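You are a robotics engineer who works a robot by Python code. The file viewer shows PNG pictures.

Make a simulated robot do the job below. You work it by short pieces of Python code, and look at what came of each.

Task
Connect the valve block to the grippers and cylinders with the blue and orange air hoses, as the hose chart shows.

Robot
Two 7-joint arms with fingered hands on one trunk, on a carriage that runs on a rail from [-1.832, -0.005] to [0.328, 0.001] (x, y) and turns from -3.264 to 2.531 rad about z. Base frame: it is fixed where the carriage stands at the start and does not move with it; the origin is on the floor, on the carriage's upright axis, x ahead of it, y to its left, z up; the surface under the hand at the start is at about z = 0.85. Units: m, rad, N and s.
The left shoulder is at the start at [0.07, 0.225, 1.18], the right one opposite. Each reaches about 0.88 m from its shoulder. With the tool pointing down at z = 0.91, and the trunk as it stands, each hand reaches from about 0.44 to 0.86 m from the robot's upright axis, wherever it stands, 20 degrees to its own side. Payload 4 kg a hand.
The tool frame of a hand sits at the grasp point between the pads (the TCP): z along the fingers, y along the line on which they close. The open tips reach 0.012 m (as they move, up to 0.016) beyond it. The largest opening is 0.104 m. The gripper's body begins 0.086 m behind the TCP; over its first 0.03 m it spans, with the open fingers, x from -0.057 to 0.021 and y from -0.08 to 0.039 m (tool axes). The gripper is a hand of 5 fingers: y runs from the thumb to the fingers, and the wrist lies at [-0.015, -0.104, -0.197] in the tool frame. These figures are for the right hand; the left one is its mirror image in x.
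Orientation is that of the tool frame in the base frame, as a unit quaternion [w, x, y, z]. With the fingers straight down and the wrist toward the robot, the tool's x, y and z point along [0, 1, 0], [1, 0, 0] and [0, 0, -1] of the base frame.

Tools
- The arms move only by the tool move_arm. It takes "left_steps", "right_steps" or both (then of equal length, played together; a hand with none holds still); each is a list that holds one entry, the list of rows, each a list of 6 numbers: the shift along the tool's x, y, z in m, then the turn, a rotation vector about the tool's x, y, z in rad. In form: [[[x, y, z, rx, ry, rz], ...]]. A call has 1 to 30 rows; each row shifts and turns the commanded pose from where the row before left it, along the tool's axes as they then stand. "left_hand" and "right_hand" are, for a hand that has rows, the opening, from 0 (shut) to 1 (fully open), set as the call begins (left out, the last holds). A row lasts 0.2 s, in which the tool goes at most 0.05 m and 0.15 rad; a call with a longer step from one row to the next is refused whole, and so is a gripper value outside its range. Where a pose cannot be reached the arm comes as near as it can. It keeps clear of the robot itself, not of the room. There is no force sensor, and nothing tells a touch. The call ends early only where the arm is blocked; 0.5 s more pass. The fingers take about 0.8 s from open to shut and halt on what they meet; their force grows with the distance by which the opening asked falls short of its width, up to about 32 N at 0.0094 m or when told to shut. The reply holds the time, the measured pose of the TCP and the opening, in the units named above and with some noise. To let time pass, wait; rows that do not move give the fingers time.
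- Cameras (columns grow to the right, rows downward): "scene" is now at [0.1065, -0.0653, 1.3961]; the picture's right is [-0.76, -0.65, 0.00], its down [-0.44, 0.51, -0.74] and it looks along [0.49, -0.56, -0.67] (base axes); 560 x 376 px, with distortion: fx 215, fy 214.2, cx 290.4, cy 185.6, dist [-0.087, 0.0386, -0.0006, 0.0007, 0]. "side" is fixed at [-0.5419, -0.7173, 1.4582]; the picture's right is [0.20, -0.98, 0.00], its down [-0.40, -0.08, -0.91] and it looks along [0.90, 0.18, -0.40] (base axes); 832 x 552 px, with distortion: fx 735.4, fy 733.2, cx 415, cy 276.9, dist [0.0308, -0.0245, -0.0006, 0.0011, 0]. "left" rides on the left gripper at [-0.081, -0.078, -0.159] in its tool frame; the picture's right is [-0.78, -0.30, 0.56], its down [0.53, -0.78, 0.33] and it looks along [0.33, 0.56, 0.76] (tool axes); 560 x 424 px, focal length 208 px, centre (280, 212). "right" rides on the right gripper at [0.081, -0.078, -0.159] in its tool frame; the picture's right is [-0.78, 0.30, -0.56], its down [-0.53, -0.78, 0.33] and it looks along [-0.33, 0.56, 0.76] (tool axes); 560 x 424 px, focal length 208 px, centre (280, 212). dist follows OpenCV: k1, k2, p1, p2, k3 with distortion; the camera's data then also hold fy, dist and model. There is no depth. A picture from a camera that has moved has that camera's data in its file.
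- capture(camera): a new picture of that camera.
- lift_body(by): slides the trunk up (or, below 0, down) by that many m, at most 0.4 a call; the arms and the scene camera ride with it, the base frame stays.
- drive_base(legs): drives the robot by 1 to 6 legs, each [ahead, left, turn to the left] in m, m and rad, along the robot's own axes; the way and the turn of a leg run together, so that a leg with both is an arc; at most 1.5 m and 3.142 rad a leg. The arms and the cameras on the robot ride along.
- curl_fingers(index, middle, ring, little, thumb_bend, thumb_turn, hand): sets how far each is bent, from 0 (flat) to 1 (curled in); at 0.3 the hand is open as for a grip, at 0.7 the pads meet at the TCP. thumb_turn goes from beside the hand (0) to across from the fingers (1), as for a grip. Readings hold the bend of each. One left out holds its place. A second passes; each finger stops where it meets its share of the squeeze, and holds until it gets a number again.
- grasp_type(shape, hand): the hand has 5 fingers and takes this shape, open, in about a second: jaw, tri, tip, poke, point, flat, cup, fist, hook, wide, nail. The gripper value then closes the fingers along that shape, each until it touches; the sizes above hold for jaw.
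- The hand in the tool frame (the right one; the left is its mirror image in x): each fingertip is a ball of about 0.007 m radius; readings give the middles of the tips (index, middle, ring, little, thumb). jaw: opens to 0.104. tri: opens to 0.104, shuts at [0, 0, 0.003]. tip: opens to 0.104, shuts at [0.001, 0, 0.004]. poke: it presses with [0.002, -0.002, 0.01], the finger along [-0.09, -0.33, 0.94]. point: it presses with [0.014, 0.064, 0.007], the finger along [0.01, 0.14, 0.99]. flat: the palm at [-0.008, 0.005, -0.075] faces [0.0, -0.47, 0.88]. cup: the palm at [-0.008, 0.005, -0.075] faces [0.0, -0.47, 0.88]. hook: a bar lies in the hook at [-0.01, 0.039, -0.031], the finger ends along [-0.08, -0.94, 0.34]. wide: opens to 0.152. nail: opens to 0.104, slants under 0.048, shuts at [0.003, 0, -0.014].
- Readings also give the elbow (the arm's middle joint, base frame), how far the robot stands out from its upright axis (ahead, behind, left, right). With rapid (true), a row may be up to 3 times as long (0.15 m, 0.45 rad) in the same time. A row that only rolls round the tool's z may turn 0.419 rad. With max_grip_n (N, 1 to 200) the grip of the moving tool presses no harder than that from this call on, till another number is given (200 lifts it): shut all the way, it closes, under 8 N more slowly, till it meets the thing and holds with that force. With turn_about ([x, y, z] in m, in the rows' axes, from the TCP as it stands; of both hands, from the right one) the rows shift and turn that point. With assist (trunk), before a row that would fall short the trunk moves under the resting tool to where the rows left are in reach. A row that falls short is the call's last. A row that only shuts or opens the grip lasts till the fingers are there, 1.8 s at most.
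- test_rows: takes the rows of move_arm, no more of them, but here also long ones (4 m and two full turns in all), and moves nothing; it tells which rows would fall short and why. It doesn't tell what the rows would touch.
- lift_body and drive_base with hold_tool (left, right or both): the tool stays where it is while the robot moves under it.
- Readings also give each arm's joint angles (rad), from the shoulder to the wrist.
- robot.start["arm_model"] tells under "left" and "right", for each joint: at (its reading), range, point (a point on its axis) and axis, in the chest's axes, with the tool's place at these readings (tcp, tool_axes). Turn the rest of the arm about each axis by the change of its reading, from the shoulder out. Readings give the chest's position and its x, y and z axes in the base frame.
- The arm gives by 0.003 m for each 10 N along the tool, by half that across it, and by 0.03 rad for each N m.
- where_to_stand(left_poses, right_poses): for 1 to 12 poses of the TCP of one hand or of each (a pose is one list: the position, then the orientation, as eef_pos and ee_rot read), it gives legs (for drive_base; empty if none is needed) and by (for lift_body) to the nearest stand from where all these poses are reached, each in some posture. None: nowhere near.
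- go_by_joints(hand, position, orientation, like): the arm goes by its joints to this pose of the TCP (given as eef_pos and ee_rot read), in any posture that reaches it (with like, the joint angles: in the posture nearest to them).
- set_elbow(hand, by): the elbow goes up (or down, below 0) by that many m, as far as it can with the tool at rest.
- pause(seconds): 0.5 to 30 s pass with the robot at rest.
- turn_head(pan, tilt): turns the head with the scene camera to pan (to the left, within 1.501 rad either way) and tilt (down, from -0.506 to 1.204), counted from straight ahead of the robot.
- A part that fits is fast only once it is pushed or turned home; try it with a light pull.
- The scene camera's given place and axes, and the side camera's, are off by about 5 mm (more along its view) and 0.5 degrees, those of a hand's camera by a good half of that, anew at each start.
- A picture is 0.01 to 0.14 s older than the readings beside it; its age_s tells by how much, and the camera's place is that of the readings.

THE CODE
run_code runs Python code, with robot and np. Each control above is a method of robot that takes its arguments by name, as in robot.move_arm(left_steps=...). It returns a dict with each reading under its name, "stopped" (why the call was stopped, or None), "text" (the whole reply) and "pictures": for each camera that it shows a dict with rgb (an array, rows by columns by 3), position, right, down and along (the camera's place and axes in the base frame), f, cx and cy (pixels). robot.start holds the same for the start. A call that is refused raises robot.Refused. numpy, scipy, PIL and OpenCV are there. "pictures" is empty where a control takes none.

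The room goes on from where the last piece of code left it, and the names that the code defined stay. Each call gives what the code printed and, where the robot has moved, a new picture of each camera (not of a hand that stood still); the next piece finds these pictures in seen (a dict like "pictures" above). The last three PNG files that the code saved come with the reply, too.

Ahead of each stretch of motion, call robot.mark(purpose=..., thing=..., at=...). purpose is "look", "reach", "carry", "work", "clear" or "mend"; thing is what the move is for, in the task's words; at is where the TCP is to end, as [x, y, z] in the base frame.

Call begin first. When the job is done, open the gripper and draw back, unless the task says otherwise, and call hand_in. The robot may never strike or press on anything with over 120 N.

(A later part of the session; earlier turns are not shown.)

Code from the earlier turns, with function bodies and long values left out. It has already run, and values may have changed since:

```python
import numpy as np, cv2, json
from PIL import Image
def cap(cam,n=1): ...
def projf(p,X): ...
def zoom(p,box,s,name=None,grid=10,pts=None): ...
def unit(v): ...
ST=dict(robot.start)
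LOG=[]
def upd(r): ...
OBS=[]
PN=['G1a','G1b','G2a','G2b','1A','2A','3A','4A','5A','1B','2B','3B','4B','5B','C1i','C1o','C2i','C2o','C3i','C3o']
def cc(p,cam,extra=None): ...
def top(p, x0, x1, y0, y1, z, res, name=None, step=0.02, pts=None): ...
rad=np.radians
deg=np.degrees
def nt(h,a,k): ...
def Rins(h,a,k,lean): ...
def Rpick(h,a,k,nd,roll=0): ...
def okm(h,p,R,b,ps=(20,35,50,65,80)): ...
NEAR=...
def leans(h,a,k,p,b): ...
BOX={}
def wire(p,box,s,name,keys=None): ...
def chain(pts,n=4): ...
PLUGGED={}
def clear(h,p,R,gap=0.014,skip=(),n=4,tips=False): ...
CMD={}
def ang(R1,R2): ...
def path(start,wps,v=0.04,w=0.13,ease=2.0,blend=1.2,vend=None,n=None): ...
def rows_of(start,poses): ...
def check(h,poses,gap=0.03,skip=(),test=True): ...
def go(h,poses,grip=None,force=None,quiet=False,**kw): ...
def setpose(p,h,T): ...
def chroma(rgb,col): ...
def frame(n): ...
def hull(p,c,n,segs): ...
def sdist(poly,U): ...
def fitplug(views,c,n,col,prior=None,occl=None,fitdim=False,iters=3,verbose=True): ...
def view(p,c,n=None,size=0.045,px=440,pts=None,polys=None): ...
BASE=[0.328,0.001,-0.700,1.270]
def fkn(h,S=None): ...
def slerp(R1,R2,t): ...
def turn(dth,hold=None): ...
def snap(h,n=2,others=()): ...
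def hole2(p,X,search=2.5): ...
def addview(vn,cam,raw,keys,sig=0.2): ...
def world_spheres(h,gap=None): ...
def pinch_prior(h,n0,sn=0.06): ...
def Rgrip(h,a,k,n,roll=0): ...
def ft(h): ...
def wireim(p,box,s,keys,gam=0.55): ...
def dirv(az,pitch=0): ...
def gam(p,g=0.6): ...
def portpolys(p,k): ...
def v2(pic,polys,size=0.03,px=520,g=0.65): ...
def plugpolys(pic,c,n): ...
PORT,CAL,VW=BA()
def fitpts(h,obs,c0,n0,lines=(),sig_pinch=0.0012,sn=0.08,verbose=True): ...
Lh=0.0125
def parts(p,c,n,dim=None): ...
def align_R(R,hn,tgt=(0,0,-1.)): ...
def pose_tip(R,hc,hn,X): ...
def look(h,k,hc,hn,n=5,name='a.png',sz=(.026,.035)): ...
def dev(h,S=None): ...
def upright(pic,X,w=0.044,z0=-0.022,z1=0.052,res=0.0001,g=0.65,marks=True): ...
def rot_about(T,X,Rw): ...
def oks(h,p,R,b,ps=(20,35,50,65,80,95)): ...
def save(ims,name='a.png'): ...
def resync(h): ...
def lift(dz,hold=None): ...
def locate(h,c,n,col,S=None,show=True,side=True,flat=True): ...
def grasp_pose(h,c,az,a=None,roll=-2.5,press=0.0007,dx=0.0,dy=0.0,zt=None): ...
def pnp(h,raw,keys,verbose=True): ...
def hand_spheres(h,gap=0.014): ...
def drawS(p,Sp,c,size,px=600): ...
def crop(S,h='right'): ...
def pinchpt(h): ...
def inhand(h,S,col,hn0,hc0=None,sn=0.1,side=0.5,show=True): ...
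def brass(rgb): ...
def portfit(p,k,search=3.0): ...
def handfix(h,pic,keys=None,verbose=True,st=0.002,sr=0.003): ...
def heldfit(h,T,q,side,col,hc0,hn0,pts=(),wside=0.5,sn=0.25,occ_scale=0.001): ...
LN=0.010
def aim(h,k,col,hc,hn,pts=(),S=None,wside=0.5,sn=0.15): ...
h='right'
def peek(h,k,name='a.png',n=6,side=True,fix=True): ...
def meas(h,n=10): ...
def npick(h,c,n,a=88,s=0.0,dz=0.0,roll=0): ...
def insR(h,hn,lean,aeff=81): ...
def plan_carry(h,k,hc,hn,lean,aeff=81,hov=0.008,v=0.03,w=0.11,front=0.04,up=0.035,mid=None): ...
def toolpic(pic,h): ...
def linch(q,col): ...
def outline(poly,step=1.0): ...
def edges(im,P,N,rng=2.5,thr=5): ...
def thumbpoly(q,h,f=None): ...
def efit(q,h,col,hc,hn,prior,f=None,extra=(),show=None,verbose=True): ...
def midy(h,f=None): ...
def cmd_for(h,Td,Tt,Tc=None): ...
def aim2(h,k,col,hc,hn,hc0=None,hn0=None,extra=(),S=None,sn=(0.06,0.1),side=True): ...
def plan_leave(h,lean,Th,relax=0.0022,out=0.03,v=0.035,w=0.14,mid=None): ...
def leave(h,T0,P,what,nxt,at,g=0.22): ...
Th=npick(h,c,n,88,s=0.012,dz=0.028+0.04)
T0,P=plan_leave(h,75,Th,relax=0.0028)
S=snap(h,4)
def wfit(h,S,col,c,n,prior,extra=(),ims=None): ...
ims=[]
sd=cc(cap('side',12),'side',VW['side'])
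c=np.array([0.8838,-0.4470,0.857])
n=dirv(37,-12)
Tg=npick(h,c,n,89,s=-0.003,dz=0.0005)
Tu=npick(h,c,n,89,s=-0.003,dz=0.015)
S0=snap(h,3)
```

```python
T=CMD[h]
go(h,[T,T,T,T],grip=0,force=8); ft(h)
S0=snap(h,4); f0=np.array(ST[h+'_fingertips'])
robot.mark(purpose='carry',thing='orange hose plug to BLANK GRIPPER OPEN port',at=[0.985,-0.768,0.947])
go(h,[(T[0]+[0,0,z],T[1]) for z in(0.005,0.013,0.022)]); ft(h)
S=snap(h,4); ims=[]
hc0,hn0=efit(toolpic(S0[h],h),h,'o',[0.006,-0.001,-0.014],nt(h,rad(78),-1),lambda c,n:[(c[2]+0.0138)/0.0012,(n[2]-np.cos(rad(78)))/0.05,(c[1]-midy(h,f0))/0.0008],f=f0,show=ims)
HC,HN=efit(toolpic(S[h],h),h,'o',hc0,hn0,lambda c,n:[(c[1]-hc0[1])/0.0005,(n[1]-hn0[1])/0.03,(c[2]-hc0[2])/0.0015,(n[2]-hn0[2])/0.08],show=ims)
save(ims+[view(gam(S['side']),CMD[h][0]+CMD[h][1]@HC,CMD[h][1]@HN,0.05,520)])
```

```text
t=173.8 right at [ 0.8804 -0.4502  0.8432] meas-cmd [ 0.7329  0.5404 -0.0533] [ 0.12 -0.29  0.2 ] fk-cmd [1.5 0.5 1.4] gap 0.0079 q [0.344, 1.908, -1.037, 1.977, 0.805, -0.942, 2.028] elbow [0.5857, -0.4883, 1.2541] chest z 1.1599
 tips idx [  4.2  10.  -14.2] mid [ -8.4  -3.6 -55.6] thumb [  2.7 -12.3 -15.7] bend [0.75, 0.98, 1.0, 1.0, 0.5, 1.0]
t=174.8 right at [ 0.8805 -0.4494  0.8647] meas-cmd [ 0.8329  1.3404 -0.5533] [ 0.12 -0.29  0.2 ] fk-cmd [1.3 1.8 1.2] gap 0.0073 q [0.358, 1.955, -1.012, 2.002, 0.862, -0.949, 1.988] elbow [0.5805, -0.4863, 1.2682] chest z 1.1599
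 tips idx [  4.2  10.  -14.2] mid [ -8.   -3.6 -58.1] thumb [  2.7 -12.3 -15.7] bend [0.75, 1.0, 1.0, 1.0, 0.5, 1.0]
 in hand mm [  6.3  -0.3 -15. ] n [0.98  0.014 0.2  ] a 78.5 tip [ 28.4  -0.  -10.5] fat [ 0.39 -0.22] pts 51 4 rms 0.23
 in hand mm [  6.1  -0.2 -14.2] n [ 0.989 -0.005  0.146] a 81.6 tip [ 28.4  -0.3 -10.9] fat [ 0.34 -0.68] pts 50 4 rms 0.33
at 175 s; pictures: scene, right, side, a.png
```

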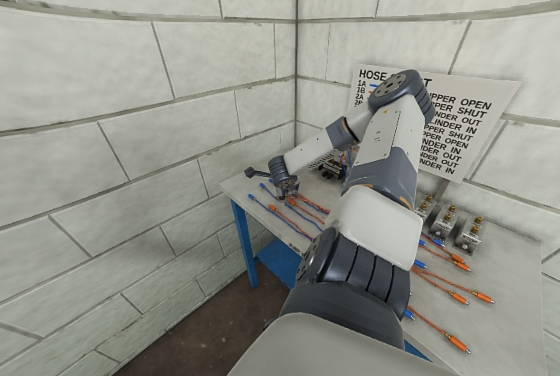

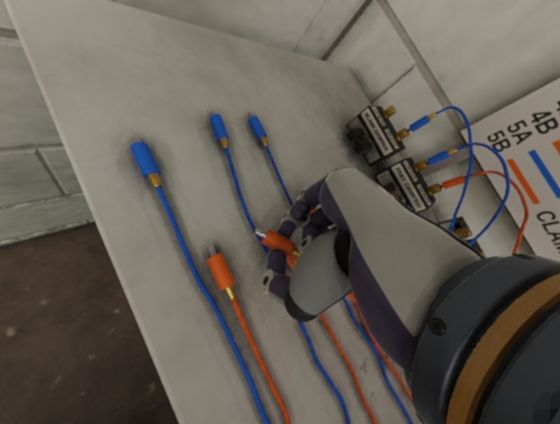

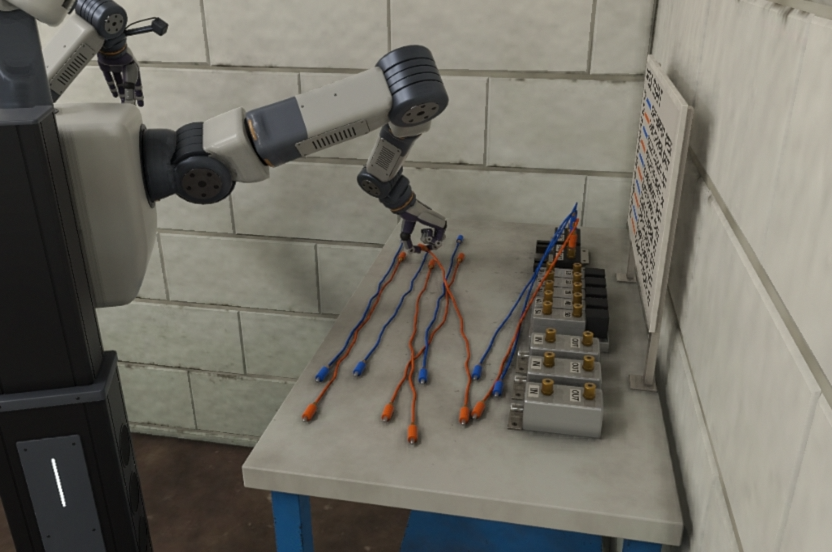

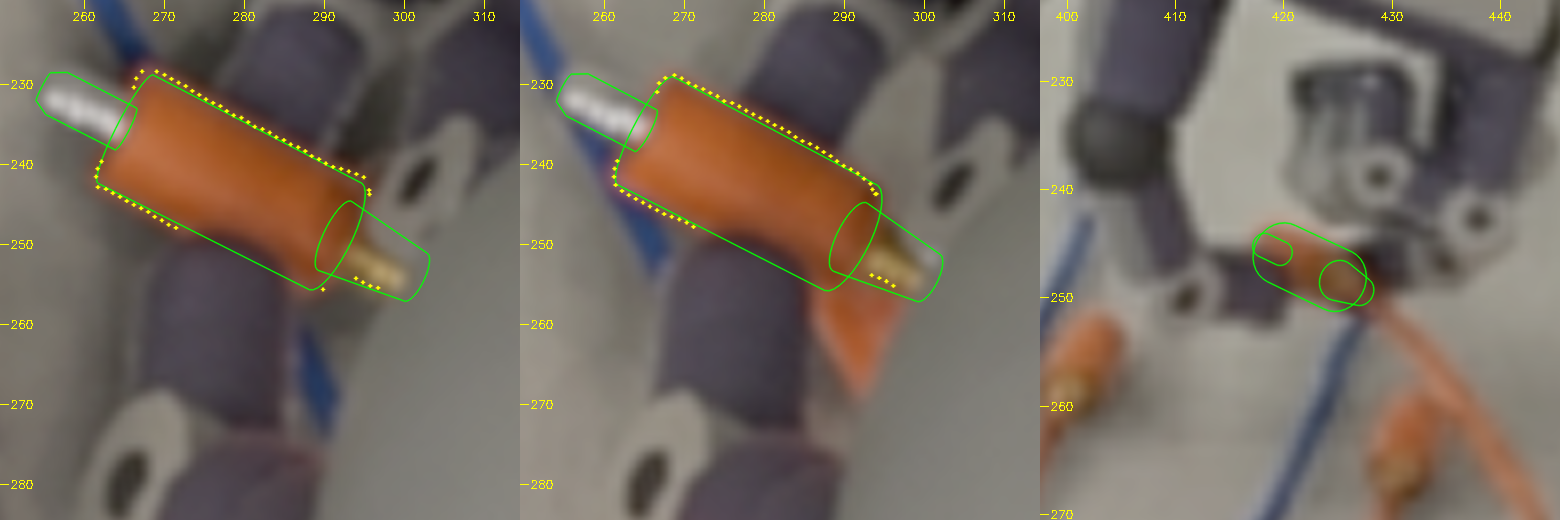

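```python
HC,HN=np.array([0.0061,-0.0005,-0.014]),unit(np.array([0.995,0.0,0.09]))
P,T1=plan_carry(h,'G1a',HC,HN,61,aeff=82,hov=0.007); check(h,P,0.009)
Ts=pose_tip(T1[1],HC,HN,PORT['G1a']-[0,0,0.007]); print(clear(h,*Ts,0.022,skip=('G1a',)))
print(robot.test_rows(right_steps=[rows_of(CMD[h],P[1::2]+[P[-1],Ts])])['text'])
```

```text
19 rows; clearance [((0.007, 'G1b', 'thumb'), 18), ((0.0086, 'G1b', 'thumb'), 17), ((0.0149, 'G1b', 'thumb'), 16)]
every row is in reach
right fingertips at the last pose, as now bent (base frame): [[1.001, -0.759, 0.948], [1.01, -0.716, 0.966], [1.01, -0.711, 0.984], [1.011, -0.708, 0.997], [0.982, -0.746, 0.95]]
[(0.0056, 'G1b', 'thumb'), (0.009, 'table', 'cam'), (0.0308, 'G1', 'index'), (0.0566, 'G1jaw', 'thumb')]
every row is in reach
right fingertips at the last pose, as now bent (base frame): [[1.001, -0.759, 0.934], [1.01, -0.716, 0.952], [1.011, -0.711, 0.97], [1.011, -0.708, 0.983], [0.982, -0.746, 0.935]]
at 175 s; pictures: scene, side
```

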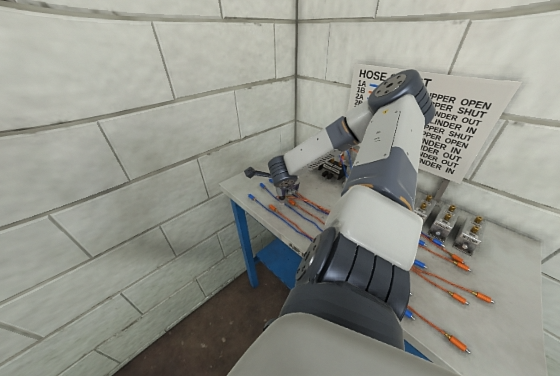

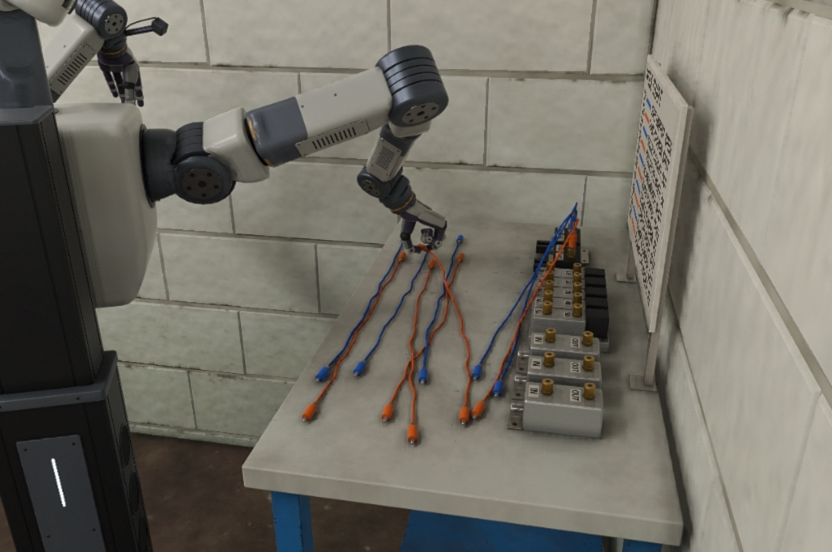

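```python
go(h,P,grip=0,force=9); ft(h)
hc2,hn2,S=aim2(h,'G1a','o',HC,HN,sn=(0.04,0.08))
```

```text
t=179.7 right at [ 0.985  -0.7654  0.9505] meas-cmd [ 0.2263  1.6957 -0.302 ] [ 0.28 -0.02  0.1 ] fk-cmd [ 0.5  1.3 -1.1] gap 0.0067 q [0.703, 1.155, -0.55, 0.529, -0.291, -1.054, 0.216] elbow [0.7018, -0.4207, 1.0548] chest z 1.1553
 tips idx [  3.8   8.7 -13.3] mid [ -8.5  -2.3 -58.7] thumb [  2.  -13.2 -16. ] bend [0.75, 1.0, 1.0, 1.0, 0.5, 1.0]
 handfix [ 1.3  0.5 -1.4]
 in hand mm [  5.4  -0.1 -14.9] n [ 0.997 -0.009  0.078] a 85.5 tip [ 27.9  -0.3 -13.2] fat [-0.25 -1.11] pts 47 7 rms 0.48
 tip-port mm [2.1 1.4 6.4] tilt 3.6 toward az 68.0
at 180 s; pictures: scene, right, side, a.png
```

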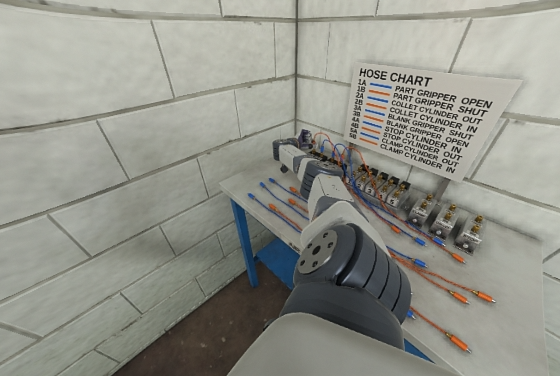

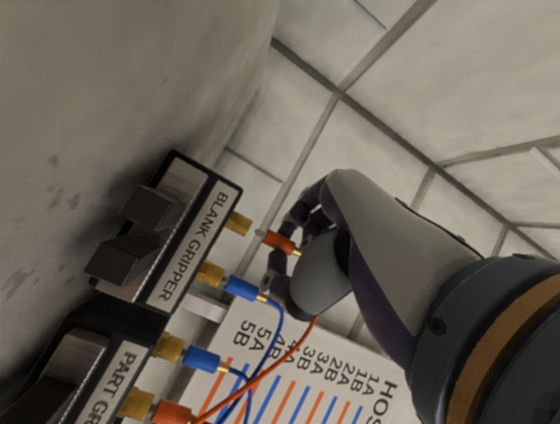

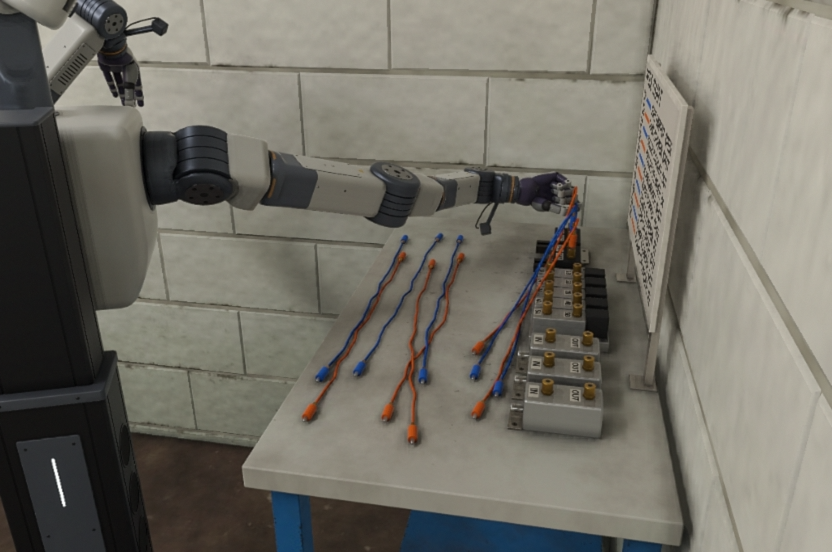

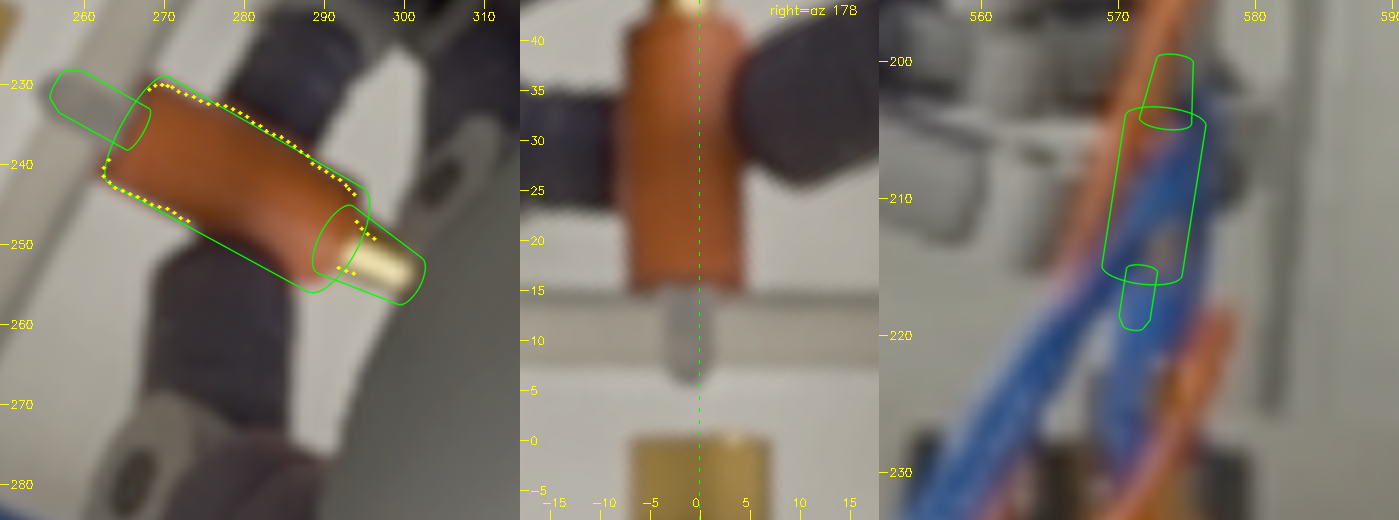

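```python
def shift(h,*ds,v=0.003,grip=None,force=None,quiet=False):
    p,R=CMD[h]; return go(h,path(CMD[h],[(p+np.array(d)*1e-3,R) for d in ds],v=v,ease=1),grip=grip,force=force,quiet=quiet)
robot.mark(purpose='work',thing='orange hose plug into BLANK GRIPPER OPEN port',at=[0.984,-0.767,0.936])
shift(h,(-1.1,0.4,-2.5),(-1.1,0.4,-8.5),v=0.004); ft(h)
S=peek(h,'G1a',side=False)
```

```text
t=180.7 right at [ 0.9837 -0.7665  0.9438] meas-cmd [0.0263 0.1957 1.498 ] [ 0.28 -0.02  0.1 ] fk-cmd [0.3 1.5 1.1] gap 0.0066 q [0.696, 1.147, -0.552, 0.518, -0.297, -1.049, 0.234] elbow [0.6996, -0.4141, 1.0526] chest z 1.1553
 tips idx [  3.2   9.  -14.4] mid [ -8.5  -2.3 -58.7] thumb [  1.8 -12.1 -15.6] bend [0.75, 1.0, 1.0, 1.0, 0.5, 1.0]
handfix [ 0.8  0.5 -0.1] [ 0.  -0.1 -0. ] [('G1a', [0.7, 0.4]), ('G1b', [-0.2, -0.4]), ('G2a', [-0.2, 0.0])]
at 181 s; pictures: scene, right, side, a.png
```

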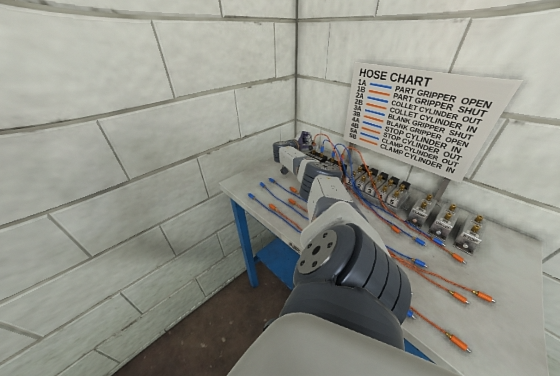

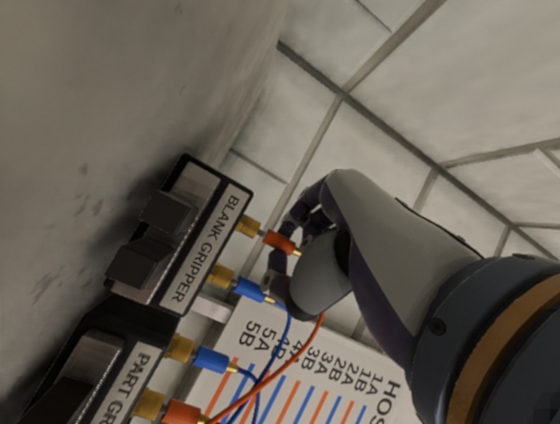

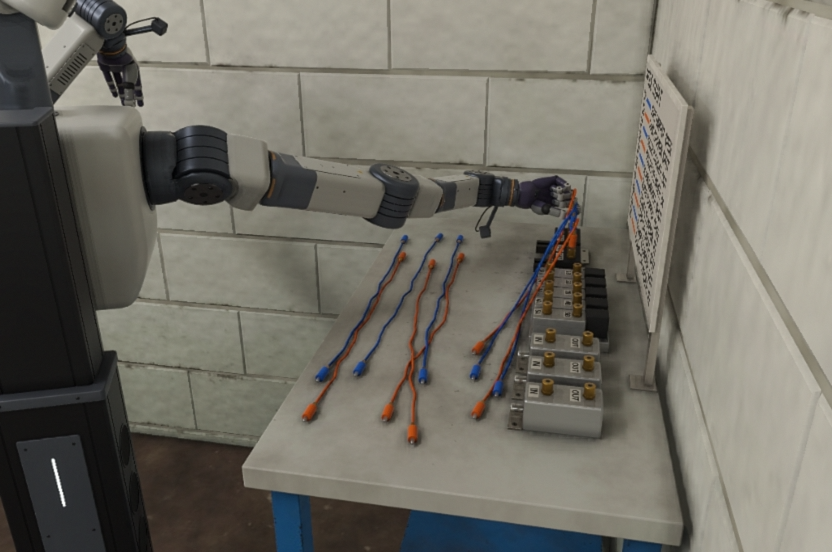

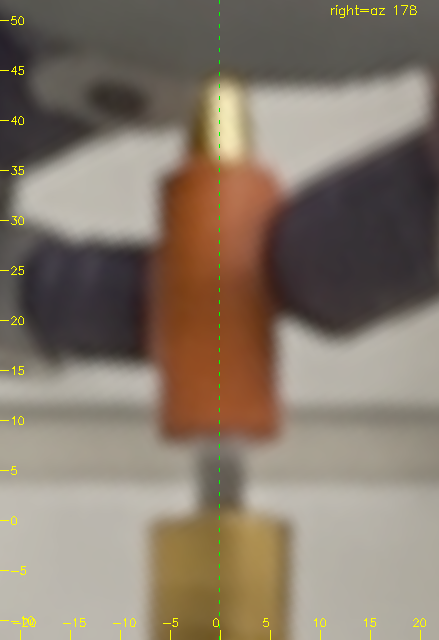

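```python
shift(h,(0,-0.3,-7.0),v=0.0025,grip=0,force=14); ft(h)
S=peek(h,'G1a',side=False)
```

```text
t=181.9 right at [ 0.9843 -0.7661  0.9407] meas-cmd [0.6263 0.8957 5.398 ] [ 0.04 -0.07 -0.02] fk-cmd [0.5 1.4 6.3] gap 0.0062 q [0.707, 1.134, -0.557, 0.492, -0.312, -1.035, 0.246] elbow [0.7035, -0.4105, 1.0472] chest z 1.1574
 tips idx [  3.8   9.1 -14.2] mid [ -8.5  -2.3 -58.7] thumb [  1.8 -12.1 -15.6] bend [0.75, 1.0, 1.0, 1.0, 0.5, 1.0]
handfix [0.4 0.7 3.4] [ 0.01 -0.16  0.01] [('G1a', [1.0, 0.5]), ('G1b', [0.1, -0.2]), ('G2a', [-0.5, -0.1])]
at 182 s; pictures: scene, right, side, a.png
```

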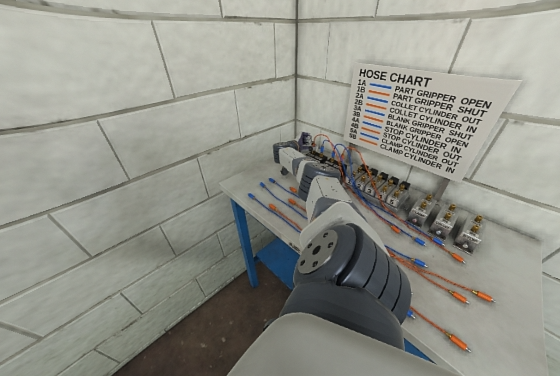

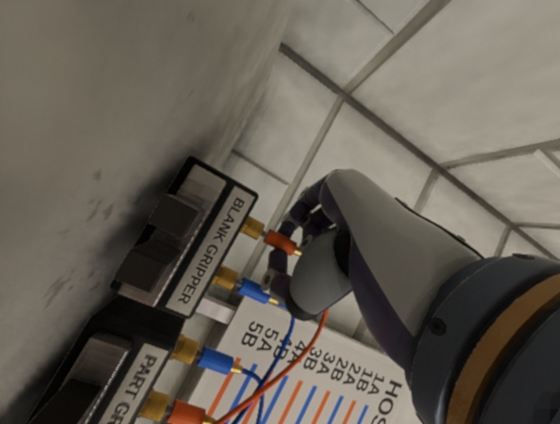

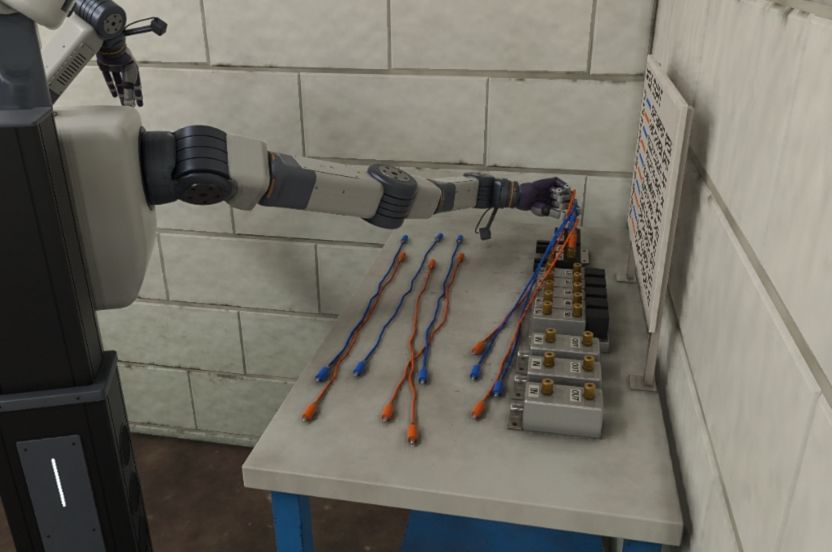

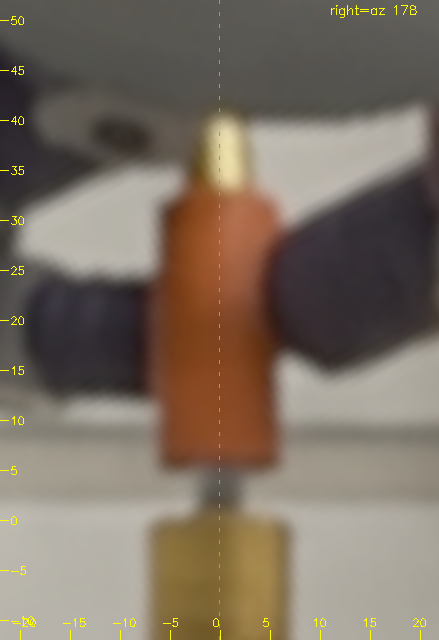

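```python
shift(h,(0,0,8.0),v=0.004); ft(h)
S=peek(h,'G1a',side=False)
sd=cc(cap('side',16),'side',VW['side']); sc=cc(cap('scene',8),'scene')
save([S['ims'][0],top(gam(sd,.8),0.24,0.70,-0.72,-0.36,0.853,0.0006)]); save([top(gam(sc,.8),0.24,1.06,-0.82,-0.34,0.853,0.0008)],'b.png')
```

```text
t=182.8 right at [ 0.9854 -0.7654  0.9413] meas-cmd [ 1.7263  1.5957 -2.002 ] [0.36 0.02 0.04] fk-cmd [ 0.  -0.6 -2.6] gap 0.0057 q [0.695, 1.147, -0.55, 0.517, -0.297, -1.047, 0.234] elbow [0.7041, -0.4158, 1.0506] chest z 1.1538
 tips idx [  3.8   9.1 -14.2] mid [ -8.5  -2.3 -58.7] thumb [  1.9 -12.  -14.6] bend [0.75, 1.0, 1.0, 1.0, 0.5, 1.0]
handfix [ 1.1  0.2 -2.9] [-0.   -0.12  0.  ] [('G1a', [0.7, 0.3]), ('G1b', [-0.3, -0.4]), ('G2a', [-0.2, -0.0])]
at 183 s; pictures: scene, side, a.png, b.png
```

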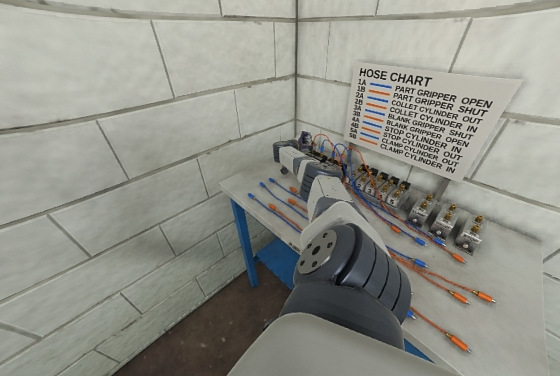

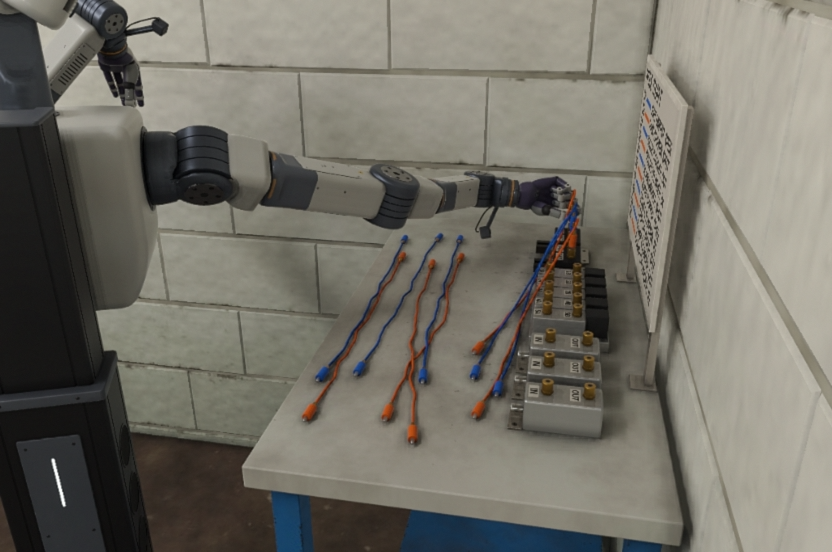

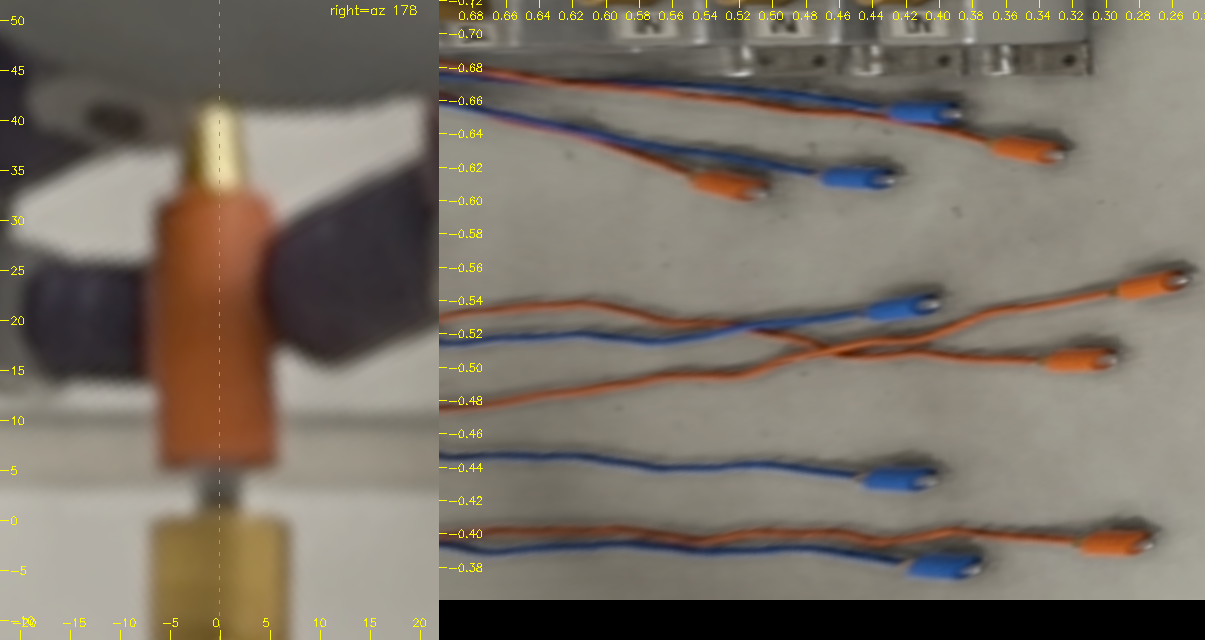

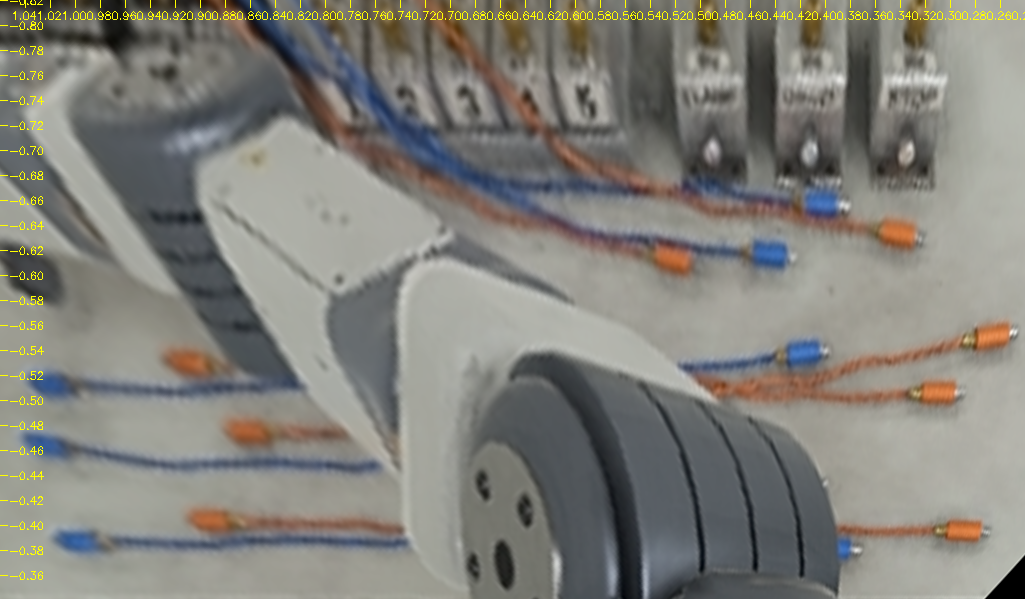

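```python
PLUGGED['G1a']='o'
NEAR.update({'o5':(0.345,-0.631),'b5':(0.405,-0.653),'b4':(0.447,-0.613),'o4':(0.523,-0.609),'b3':(0.42,-0.537),'o3':(0.269,-0.549),'o2':(0.312,-0.504),'b2':(0.421,-0.433),'o1':(0.291,-0.394),'b1':(0.394,-0.380)})
AZ={'o5':170,'b5':178,'b4':178,'o4':168,'b3':186,'o3':188,'o2':181,'b2':178,'o1':178,'b1':180}
hn=nt('left',rad(88),-1); hc=np.array([-0.004,-0.001,-0.012])
for th in (-1.3,-1.45,-1.6,-1.75):
  for z in (1.16,1.20,1.24):
    b=[0.328,0.001,th,z]
    print(th,z,[leans('left',rad(81),-1,PORT[k],b) for k in('1B','1A','3B','5B','5A')],{k:len(oks('left',*npick('left',[*NEAR[k],0.856],dirv(AZ[k])),b)) for k in NEAR})
```

```text
-1.3 1.16 ['100..170', '90..180', '90..170', '80..160', '70..170'] {'b5': 10, 'o5': 10, 'b4': 10, 'o4': 10, 'b3': 9, 'o2': 9, 'o3': 8, 'b2': 9, 'o1': 9, 'b1': 9}
-1.3 1.2 ['110..170', '100..180', '100..160', '90..160', '80..170'] {'b5': 10, 'o5': 10, 'b4': 10, 'o4': 10, 'b3': 9, 'o2': 9, 'o3': 8, 'b2': 8, 'o1': 8, 'b1': 8}
-1.3 1.24 ['120..160', '110..180', '110..160', '100..150', '90..170'] {'b5': 10, 'o5': 10, 'b4': 10, 'o4': 10, 'b3': 9, 'o2': 8, 'o3': 8, 'b2': 8, 'o1': 8, 'b1': 7}
-1.45 1.16 ['100..180', '90..190', '90..180', '80..170', '70..190'] {'b5': 10, 'o5': 10, 'b4': 10, 'o4': 11, 'b3': 9, 'o2': 9, 'o3': 9, 'b2': 9, 'o1': 9, 'b1': 8}
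-1.45 1.2 ['100..180', '90..190', '90..170', '80..170', '70..180'] {'b5': 10, 'o5': 10, 'b4': 10, 'o4': 10, 'b3': 9, 'o2': 9, 'o3': 9, 'b2': 8, 'o1': 8, 'b1': 7}
-1.45 1.24 ['110..170', '100..190', '100..170', '90..170', '80..180'] {'b5': 10, 'o5': 10, 'b4': 10, 'o4': 10, 'b3': 8, 'o2': 8, 'o3': 8, 'b2': 7, 'o1': 8, 'b1': 6}
-1.6 1.16 ['90..190', '80..200', '80..190', '70..180', '60..190'] {'b5': 10, 'o5': 10, 'b4': 10, 'o4': 11, 'b3': 9, 'o2': 9, 'o3': 9, 'b2': 9, 'o1': 6, 'b1': 0}
-1.6 1.2 ['100..190', '90..200', '90..180', '80..180', '70..190'] {'b5': 10, 'o5': 10, 'b4': 10, 'o4': 11, 'b3': 9, 'o2': 8, 'o3': 9, 'b2': 7, 'o1': 8, 'b1': 7}
-1.6 1.24 ['110..180', '100..190', '100..180', '90..180', '80..190'] {'b5': 9, 'o5': 9, 'b4': 9, 'o4': 10, 'b3': 8, 'o2': 8, 'o3': 8, 'b2': 6, 'o1': 7, 'b1': 6}
-1.75 1.16 ['90..200', '80..210', '80..200', '70..190', '60..200'] {'b5': 10, 'o5': 10, 'b4': 10, 'o4': 11, 'b3': 9, 'o2': 9, 'o3': 9, 'b2': 0, 'o1': 4, 'b1': 0}
-1.75 1.2 ['90..190', '90..210', '80..190', '70..190', '60..200'] {'b5': 10, 'o5': 10, 'b4': 10, 'o4': 11, 'b3': 8, 'o2': 8, 'o3': 8, 'b2': 6, 'o1': 8, 'b1': 0}
-1.75 1.24 ['100..190', '100..200', '90..190', '80..180', '70..200'] {'b5': 9, 'o5': 9, 'b4': 9, 'o4': 10, 'b3': 7, 'o2': 8, 'o3': 8, 'b2': 6, 'o1': 7, 'b1': 6}
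at 183 s; pictures: none, as the robot has not moved
```

```python
p,R=CMD[h]; p0=p-[0,0,0.002]; u=dirv(61)
Rp=Rpick(h,rad(88),-1,rad(45)); Tp=(np.array([0.93,-0.30,1.08]),Rp)
P=path((p0,R),[(p0+0.03*u+[0,0,0.002],R,0.02),(p0+0.075*u+[0,0,0.025],slerp(R,Rp,0.1)),(np.array([0.99,-0.55,1.04]),slerp(R,Rp,0.5)),Tp],v=0.045,w=0.14)
check(h,P,0.022,skip=('G1a',))
robot.mark(purpose='clear',thing='orange hose plug in BLANK GRIPPER OPEN port',at=[0.93,-0.30,1.08])
go(h,[(p0,R)],quiet=True); go(h,[(p0,R)]*2,grip=0.22,quiet=True); go(h,P)
print(CAL, CMD['left'][0])
```

```text
15 rows; clearance [((0.0099, 'G1b', 'thumb'), 0), ((0.017, 'table', 'cam'), 1), ((0.0374, 'table', 'cam'), 2)]
every row is in reach
right fingertips at the last pose, as now bent (base frame): [[0.939, -0.304, 1.094], [0.922, -0.305, 1.138], [0.907, -0.315, 1.144], [0.898, -0.323, 1.148], [0.923, -0.289, 1.095]]
t=188.1 right at [ 0.9296 -0.2997  1.0813] meas-cmd [-0.4  0.3  1.3] [-0.14 -0.17  0.02] fk-cmd [-0.7 -0.5 -1.2] gap 0.0238 q [0.859, 1.429, -0.4, 2.023, 0.97, -2.014, 1.44] elbow [0.6624, -0.4665, 1.1311] chest z 1.1541
{'scene': array([ 0.0001,  0.0003, -0.0014,  0.0067, -0.0078, -0.0027]), 'side': array([-0.0004, -0.0017,  0.0008, -0.0051,  0.0048,  0.0039]), 'left': array([ 0.0008,  0.0017,  0.004 , -0.0049,  0.0062, -0.    ]), 'right': array([ 0.002 ,  0.0027,  0.005 ,  0.0023, -0.0004, -0.0012])} [0.9079 0.1881 1.1512]
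at 188 s; pictures: scene, right, side
```

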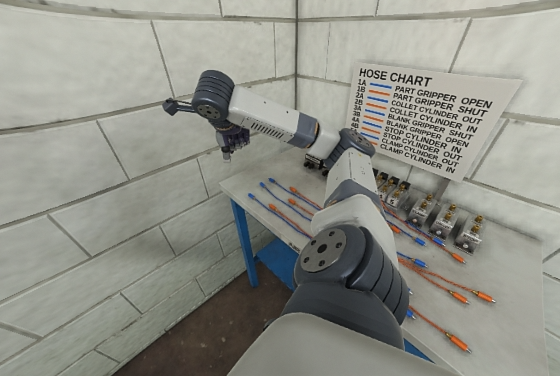

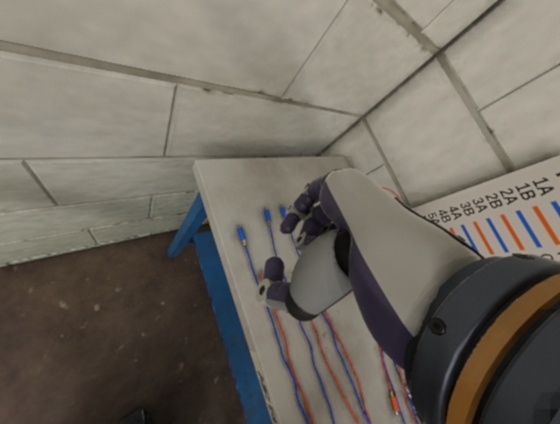

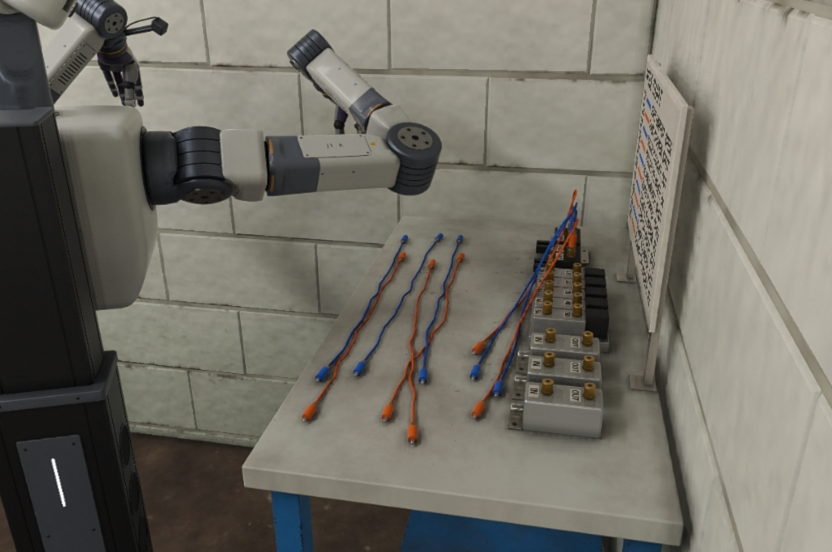

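```python
robot.mark(purpose='reach',thing='near plug of the orange hose from PART GRIPPER SHUT',at=[0.345,-0.631,0.842])
turn(-1.85); lift(0.03)
upd(robot.turn_head(pan=0.25,tilt=0.75))
h='left'
upd(robot.grasp_type(shape='nail',hand='left'))
print(CMD['left'][0],CMD['left'][1]); ft(h)
sc=cc(cap('scene',8),'scene'); L=cap('left',6)
save([top(gam(sc,.8),0.24,1.06,-0.82,-0.34,0.853,0.0007)],'b.png')
```

```text
base [0.3255, -0.0017, -1.439] [ 0.3282 -0.0007 -1.4397  1.155 ]
left meas-cmd [-0.8  0.9 -2.4] [ 0.13 -0.11 -0.08] fk-cmd [-0.   0.3  2.5]
right meas-cmd [-1.9  0.5 -0.5] [0.04 0.12 0.01] fk-cmd [-0.4  0.1  4.2]
chest [0.3275, -0.0001, 1.184] [0.328, 0.001, np.float64(-1.4393592262999315), 1.1902]
[ 0.3525 -0.6078  1.1812] [[ 0.9914  0.1312  0.    ]
 [ 0.1312 -0.9914 -0.0001]
 [-0.      0.0001 -1.    ]]
 tips idx [-1.  57.9  2.9] mid [  8.6  -2.9 -42.3] thumb [  0.5 -59.3   3. ] bend [0.3, 0.9, 0.92, 0.93, 0.3, 0.97]
at 197 s; pictures: scene, right, left, side, b.png
```

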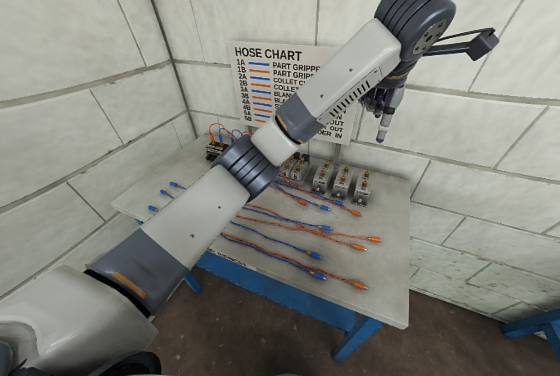

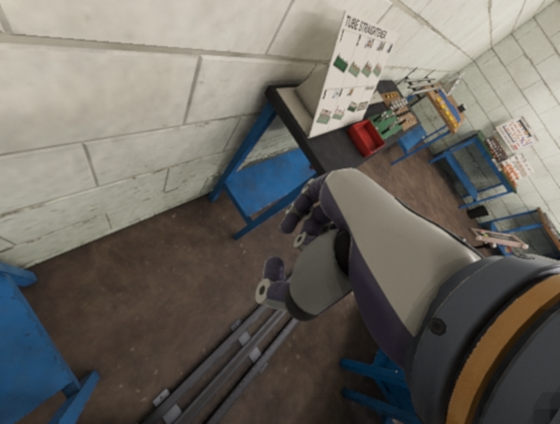

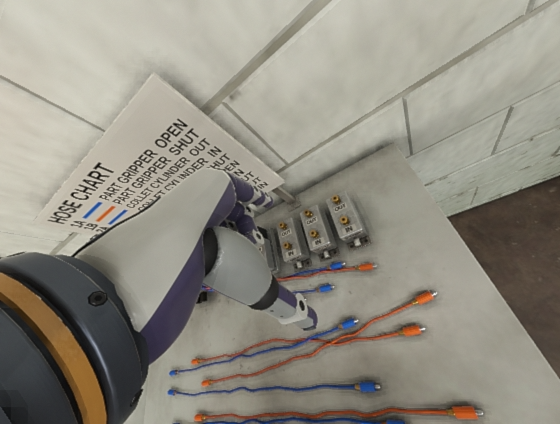

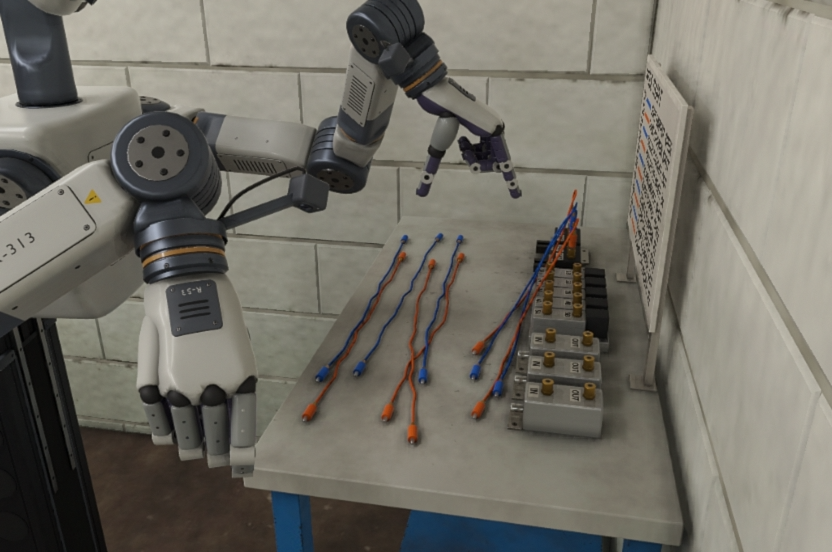

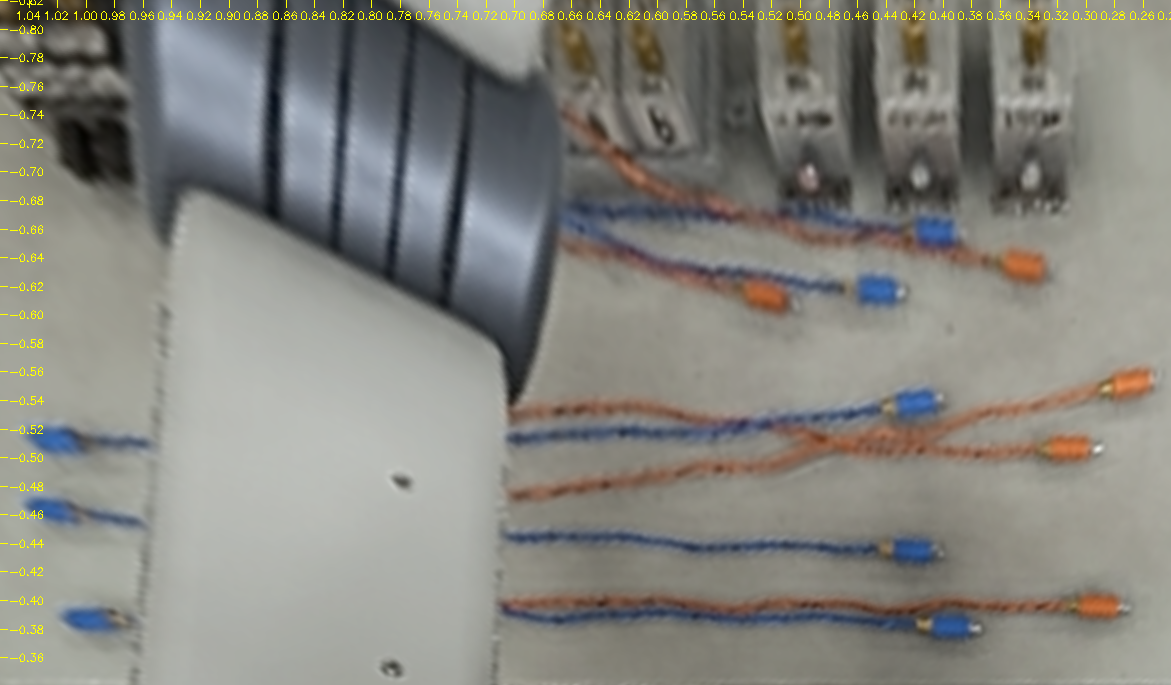

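```python
BASE[3]=1.1845
for hh in('left','right'): resync(hh)
BOX['table']=(0.165,1.19,-0.89,-0.347,0.7977,0.8485)
c=np.array([0.345,-0.632,0.8543]); n=dirv(170)
sd=cc(cap('side',12),'side',VW['side'])
c,n=fitplug([(sd,1),(cc(setpose(L,h,CMD[h]),h),0.4)],c,n,'o',prior=lambda c,n:[(c[2]-0.8543)/0.0005,n[2]/0.01])
for dy in(0,0.005,0.01):
  for s in(-0.003,0,0.003):
    T=npick(h,c+[0,dy,0],n,88,s=s,dz=0.0026); print(dy,s,clear(h,*T,0.021,n=3))
save([view(gam(sd,.8),np.array([0.38,-0.66,0.86]),None,0.08,700),view(gam(sd,.8),c,n,0.04,500)])
```

```text
resync left [-0.1 -0.6 -2. ] [0.1  0.01 0.03]
resync right [-0.6  0.1 -0.9] [-0.04  0.16 -0.  ]
plug [ 0.345  -0.631   0.8546] [-0.9865  0.1638  0.0021] az 170.6 sd mm [0.87 0.19 0.47] deg [1.1 0.6] rms 0.07 
0 -0.003 [(-0.0034, 'C3rod', 'index'), (0.0019, 'table', 'thumb'), (0.0072, 'C3foot', 'index')]
0 0 [(-0.0029, 'C3rod', 'index'), (0.0019, 'table', 'thumb'), (0.0075, 'C3foot', 'index')]
0 0.003 [(-0.002, 'C3rod', 'index'), (0.0019, 'table', 'thumb'), (0.0079, 'C3foot', 'index')]
0.005 -0.003 [(0.0007, 'C3rod', 'index'), (0.0019, 'table', 'thumb'), (0.0111, 'C3foot', 'index')]
0.005 0 [(0.0011, 'C3rod', 'index'), (0.0019, 'table', 'thumb'), (0.0116, 'C3foot', 'index')]
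0.005 0.003 [(0.0019, 'table', 'thumb'), (0.0021, 'C3rod', 'index'), (0.012, 'C3foot', 'index')]
0.01 -0.003 [(0.0019, 'table', 'thumb'), (0.0048, 'C3rod', 'index'), (0.0155, 'C3foot', 'index')]
0.01 0 [(0.0019, 'table', 'thumb'), (0.0053, 'C3rod', 'index'), (0.0159, 'C3foot', 'index')]
0.01 0.003 [(0.0019, 'table', 'thumb'), (0.0062, 'C3rod', 'index'), (0.0163, 'C3foot', 'index')]
at 197 s; pictures: a.png
```

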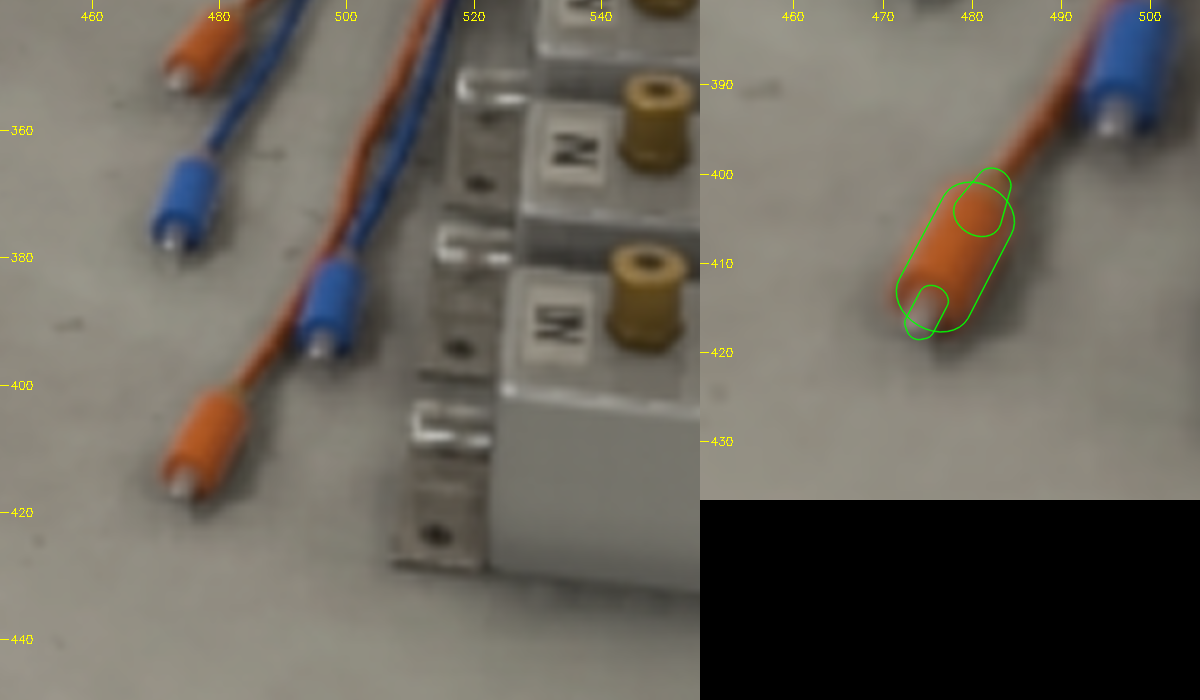

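```python
Th=npick(h,c+[0,0.006,0],n,88,dz=0.032)
P=path(CMD[h],[(Th[0]+[0,0.004,0.05],Th[1]),(Th[0],Th[1],0.025)],v=0.045); check(h,P,0.03)
go(h,P,grip=0.21); ft(h)
rawH=setpose(cap(h,8),h,CMD[h]); rawL=setpose(L,h,(P[0][0]*0+LOG[-1]['cmd'][1][0],CMD[h][1]))
q=cc(rawH,h)
keys=[k for k in PN if k[0]=='C' or k[0] in '45']
Image.fromarray(zoom(gam(q,.8),(200,110,400,290),6,grid=20,pts=projf(q,np.array([PORT[k] for k in keys])))).save('a.png')
print([(o[0],o[1]) for o in OBS if o[1]=='left'][:40])
```

```text
10 rows; clearance [((0.0146, 'C3rod', 'index'), 9), ((0.0192, 'C3rod', 'index'), 8), ((0.0342, 'C3', 'index'), 7)]
every row is in reach
left fingertips at the last pose, as now bent (base frame): [[0.337, -0.683, 0.869], [0.358, -0.624, 0.915], [0.374, -0.623, 0.922], [0.386, -0.623, 0.928], [0.357, -0.567, 0.87]]
t=199.2 left at [ 0.3485 -0.6245  0.8723] meas-cmd [ 1.3448  1.3501 -0.0051] [ 0.17 -0.18  0.13] fk-cmd [ 1.6  1.7 -0.1] gap 0.0214 q [1.096, 0.178, -1.243, 1.405, 0.607, -1.246, 0.876] elbow [0.6417, -0.3335, 1.0351] chest z 1.1849
 tips idx [ -1.7  17.7 -12.8] mid [  9.5  -3.8 -47. ] thumb [ -2.3 -18.7 -15.2] bend [0.72, 0.93, 0.95, 0.96, 0.5, 1.0]
[('l1', 'left'), ('l1', 'left'), ('l1', 'left'), ('l1', 'left'), ('l1', 'left'), ('l1', 'left'), ('l1', 'left'), ('l1', 'left'), ('l1', 'left'), ('l1', 'left'), ('l1', 'left'), ('l1', 'left'), ('l1', 'left'), ('l1', 'left')]
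at 199 s; pictures: scene, left, side, a.png
```

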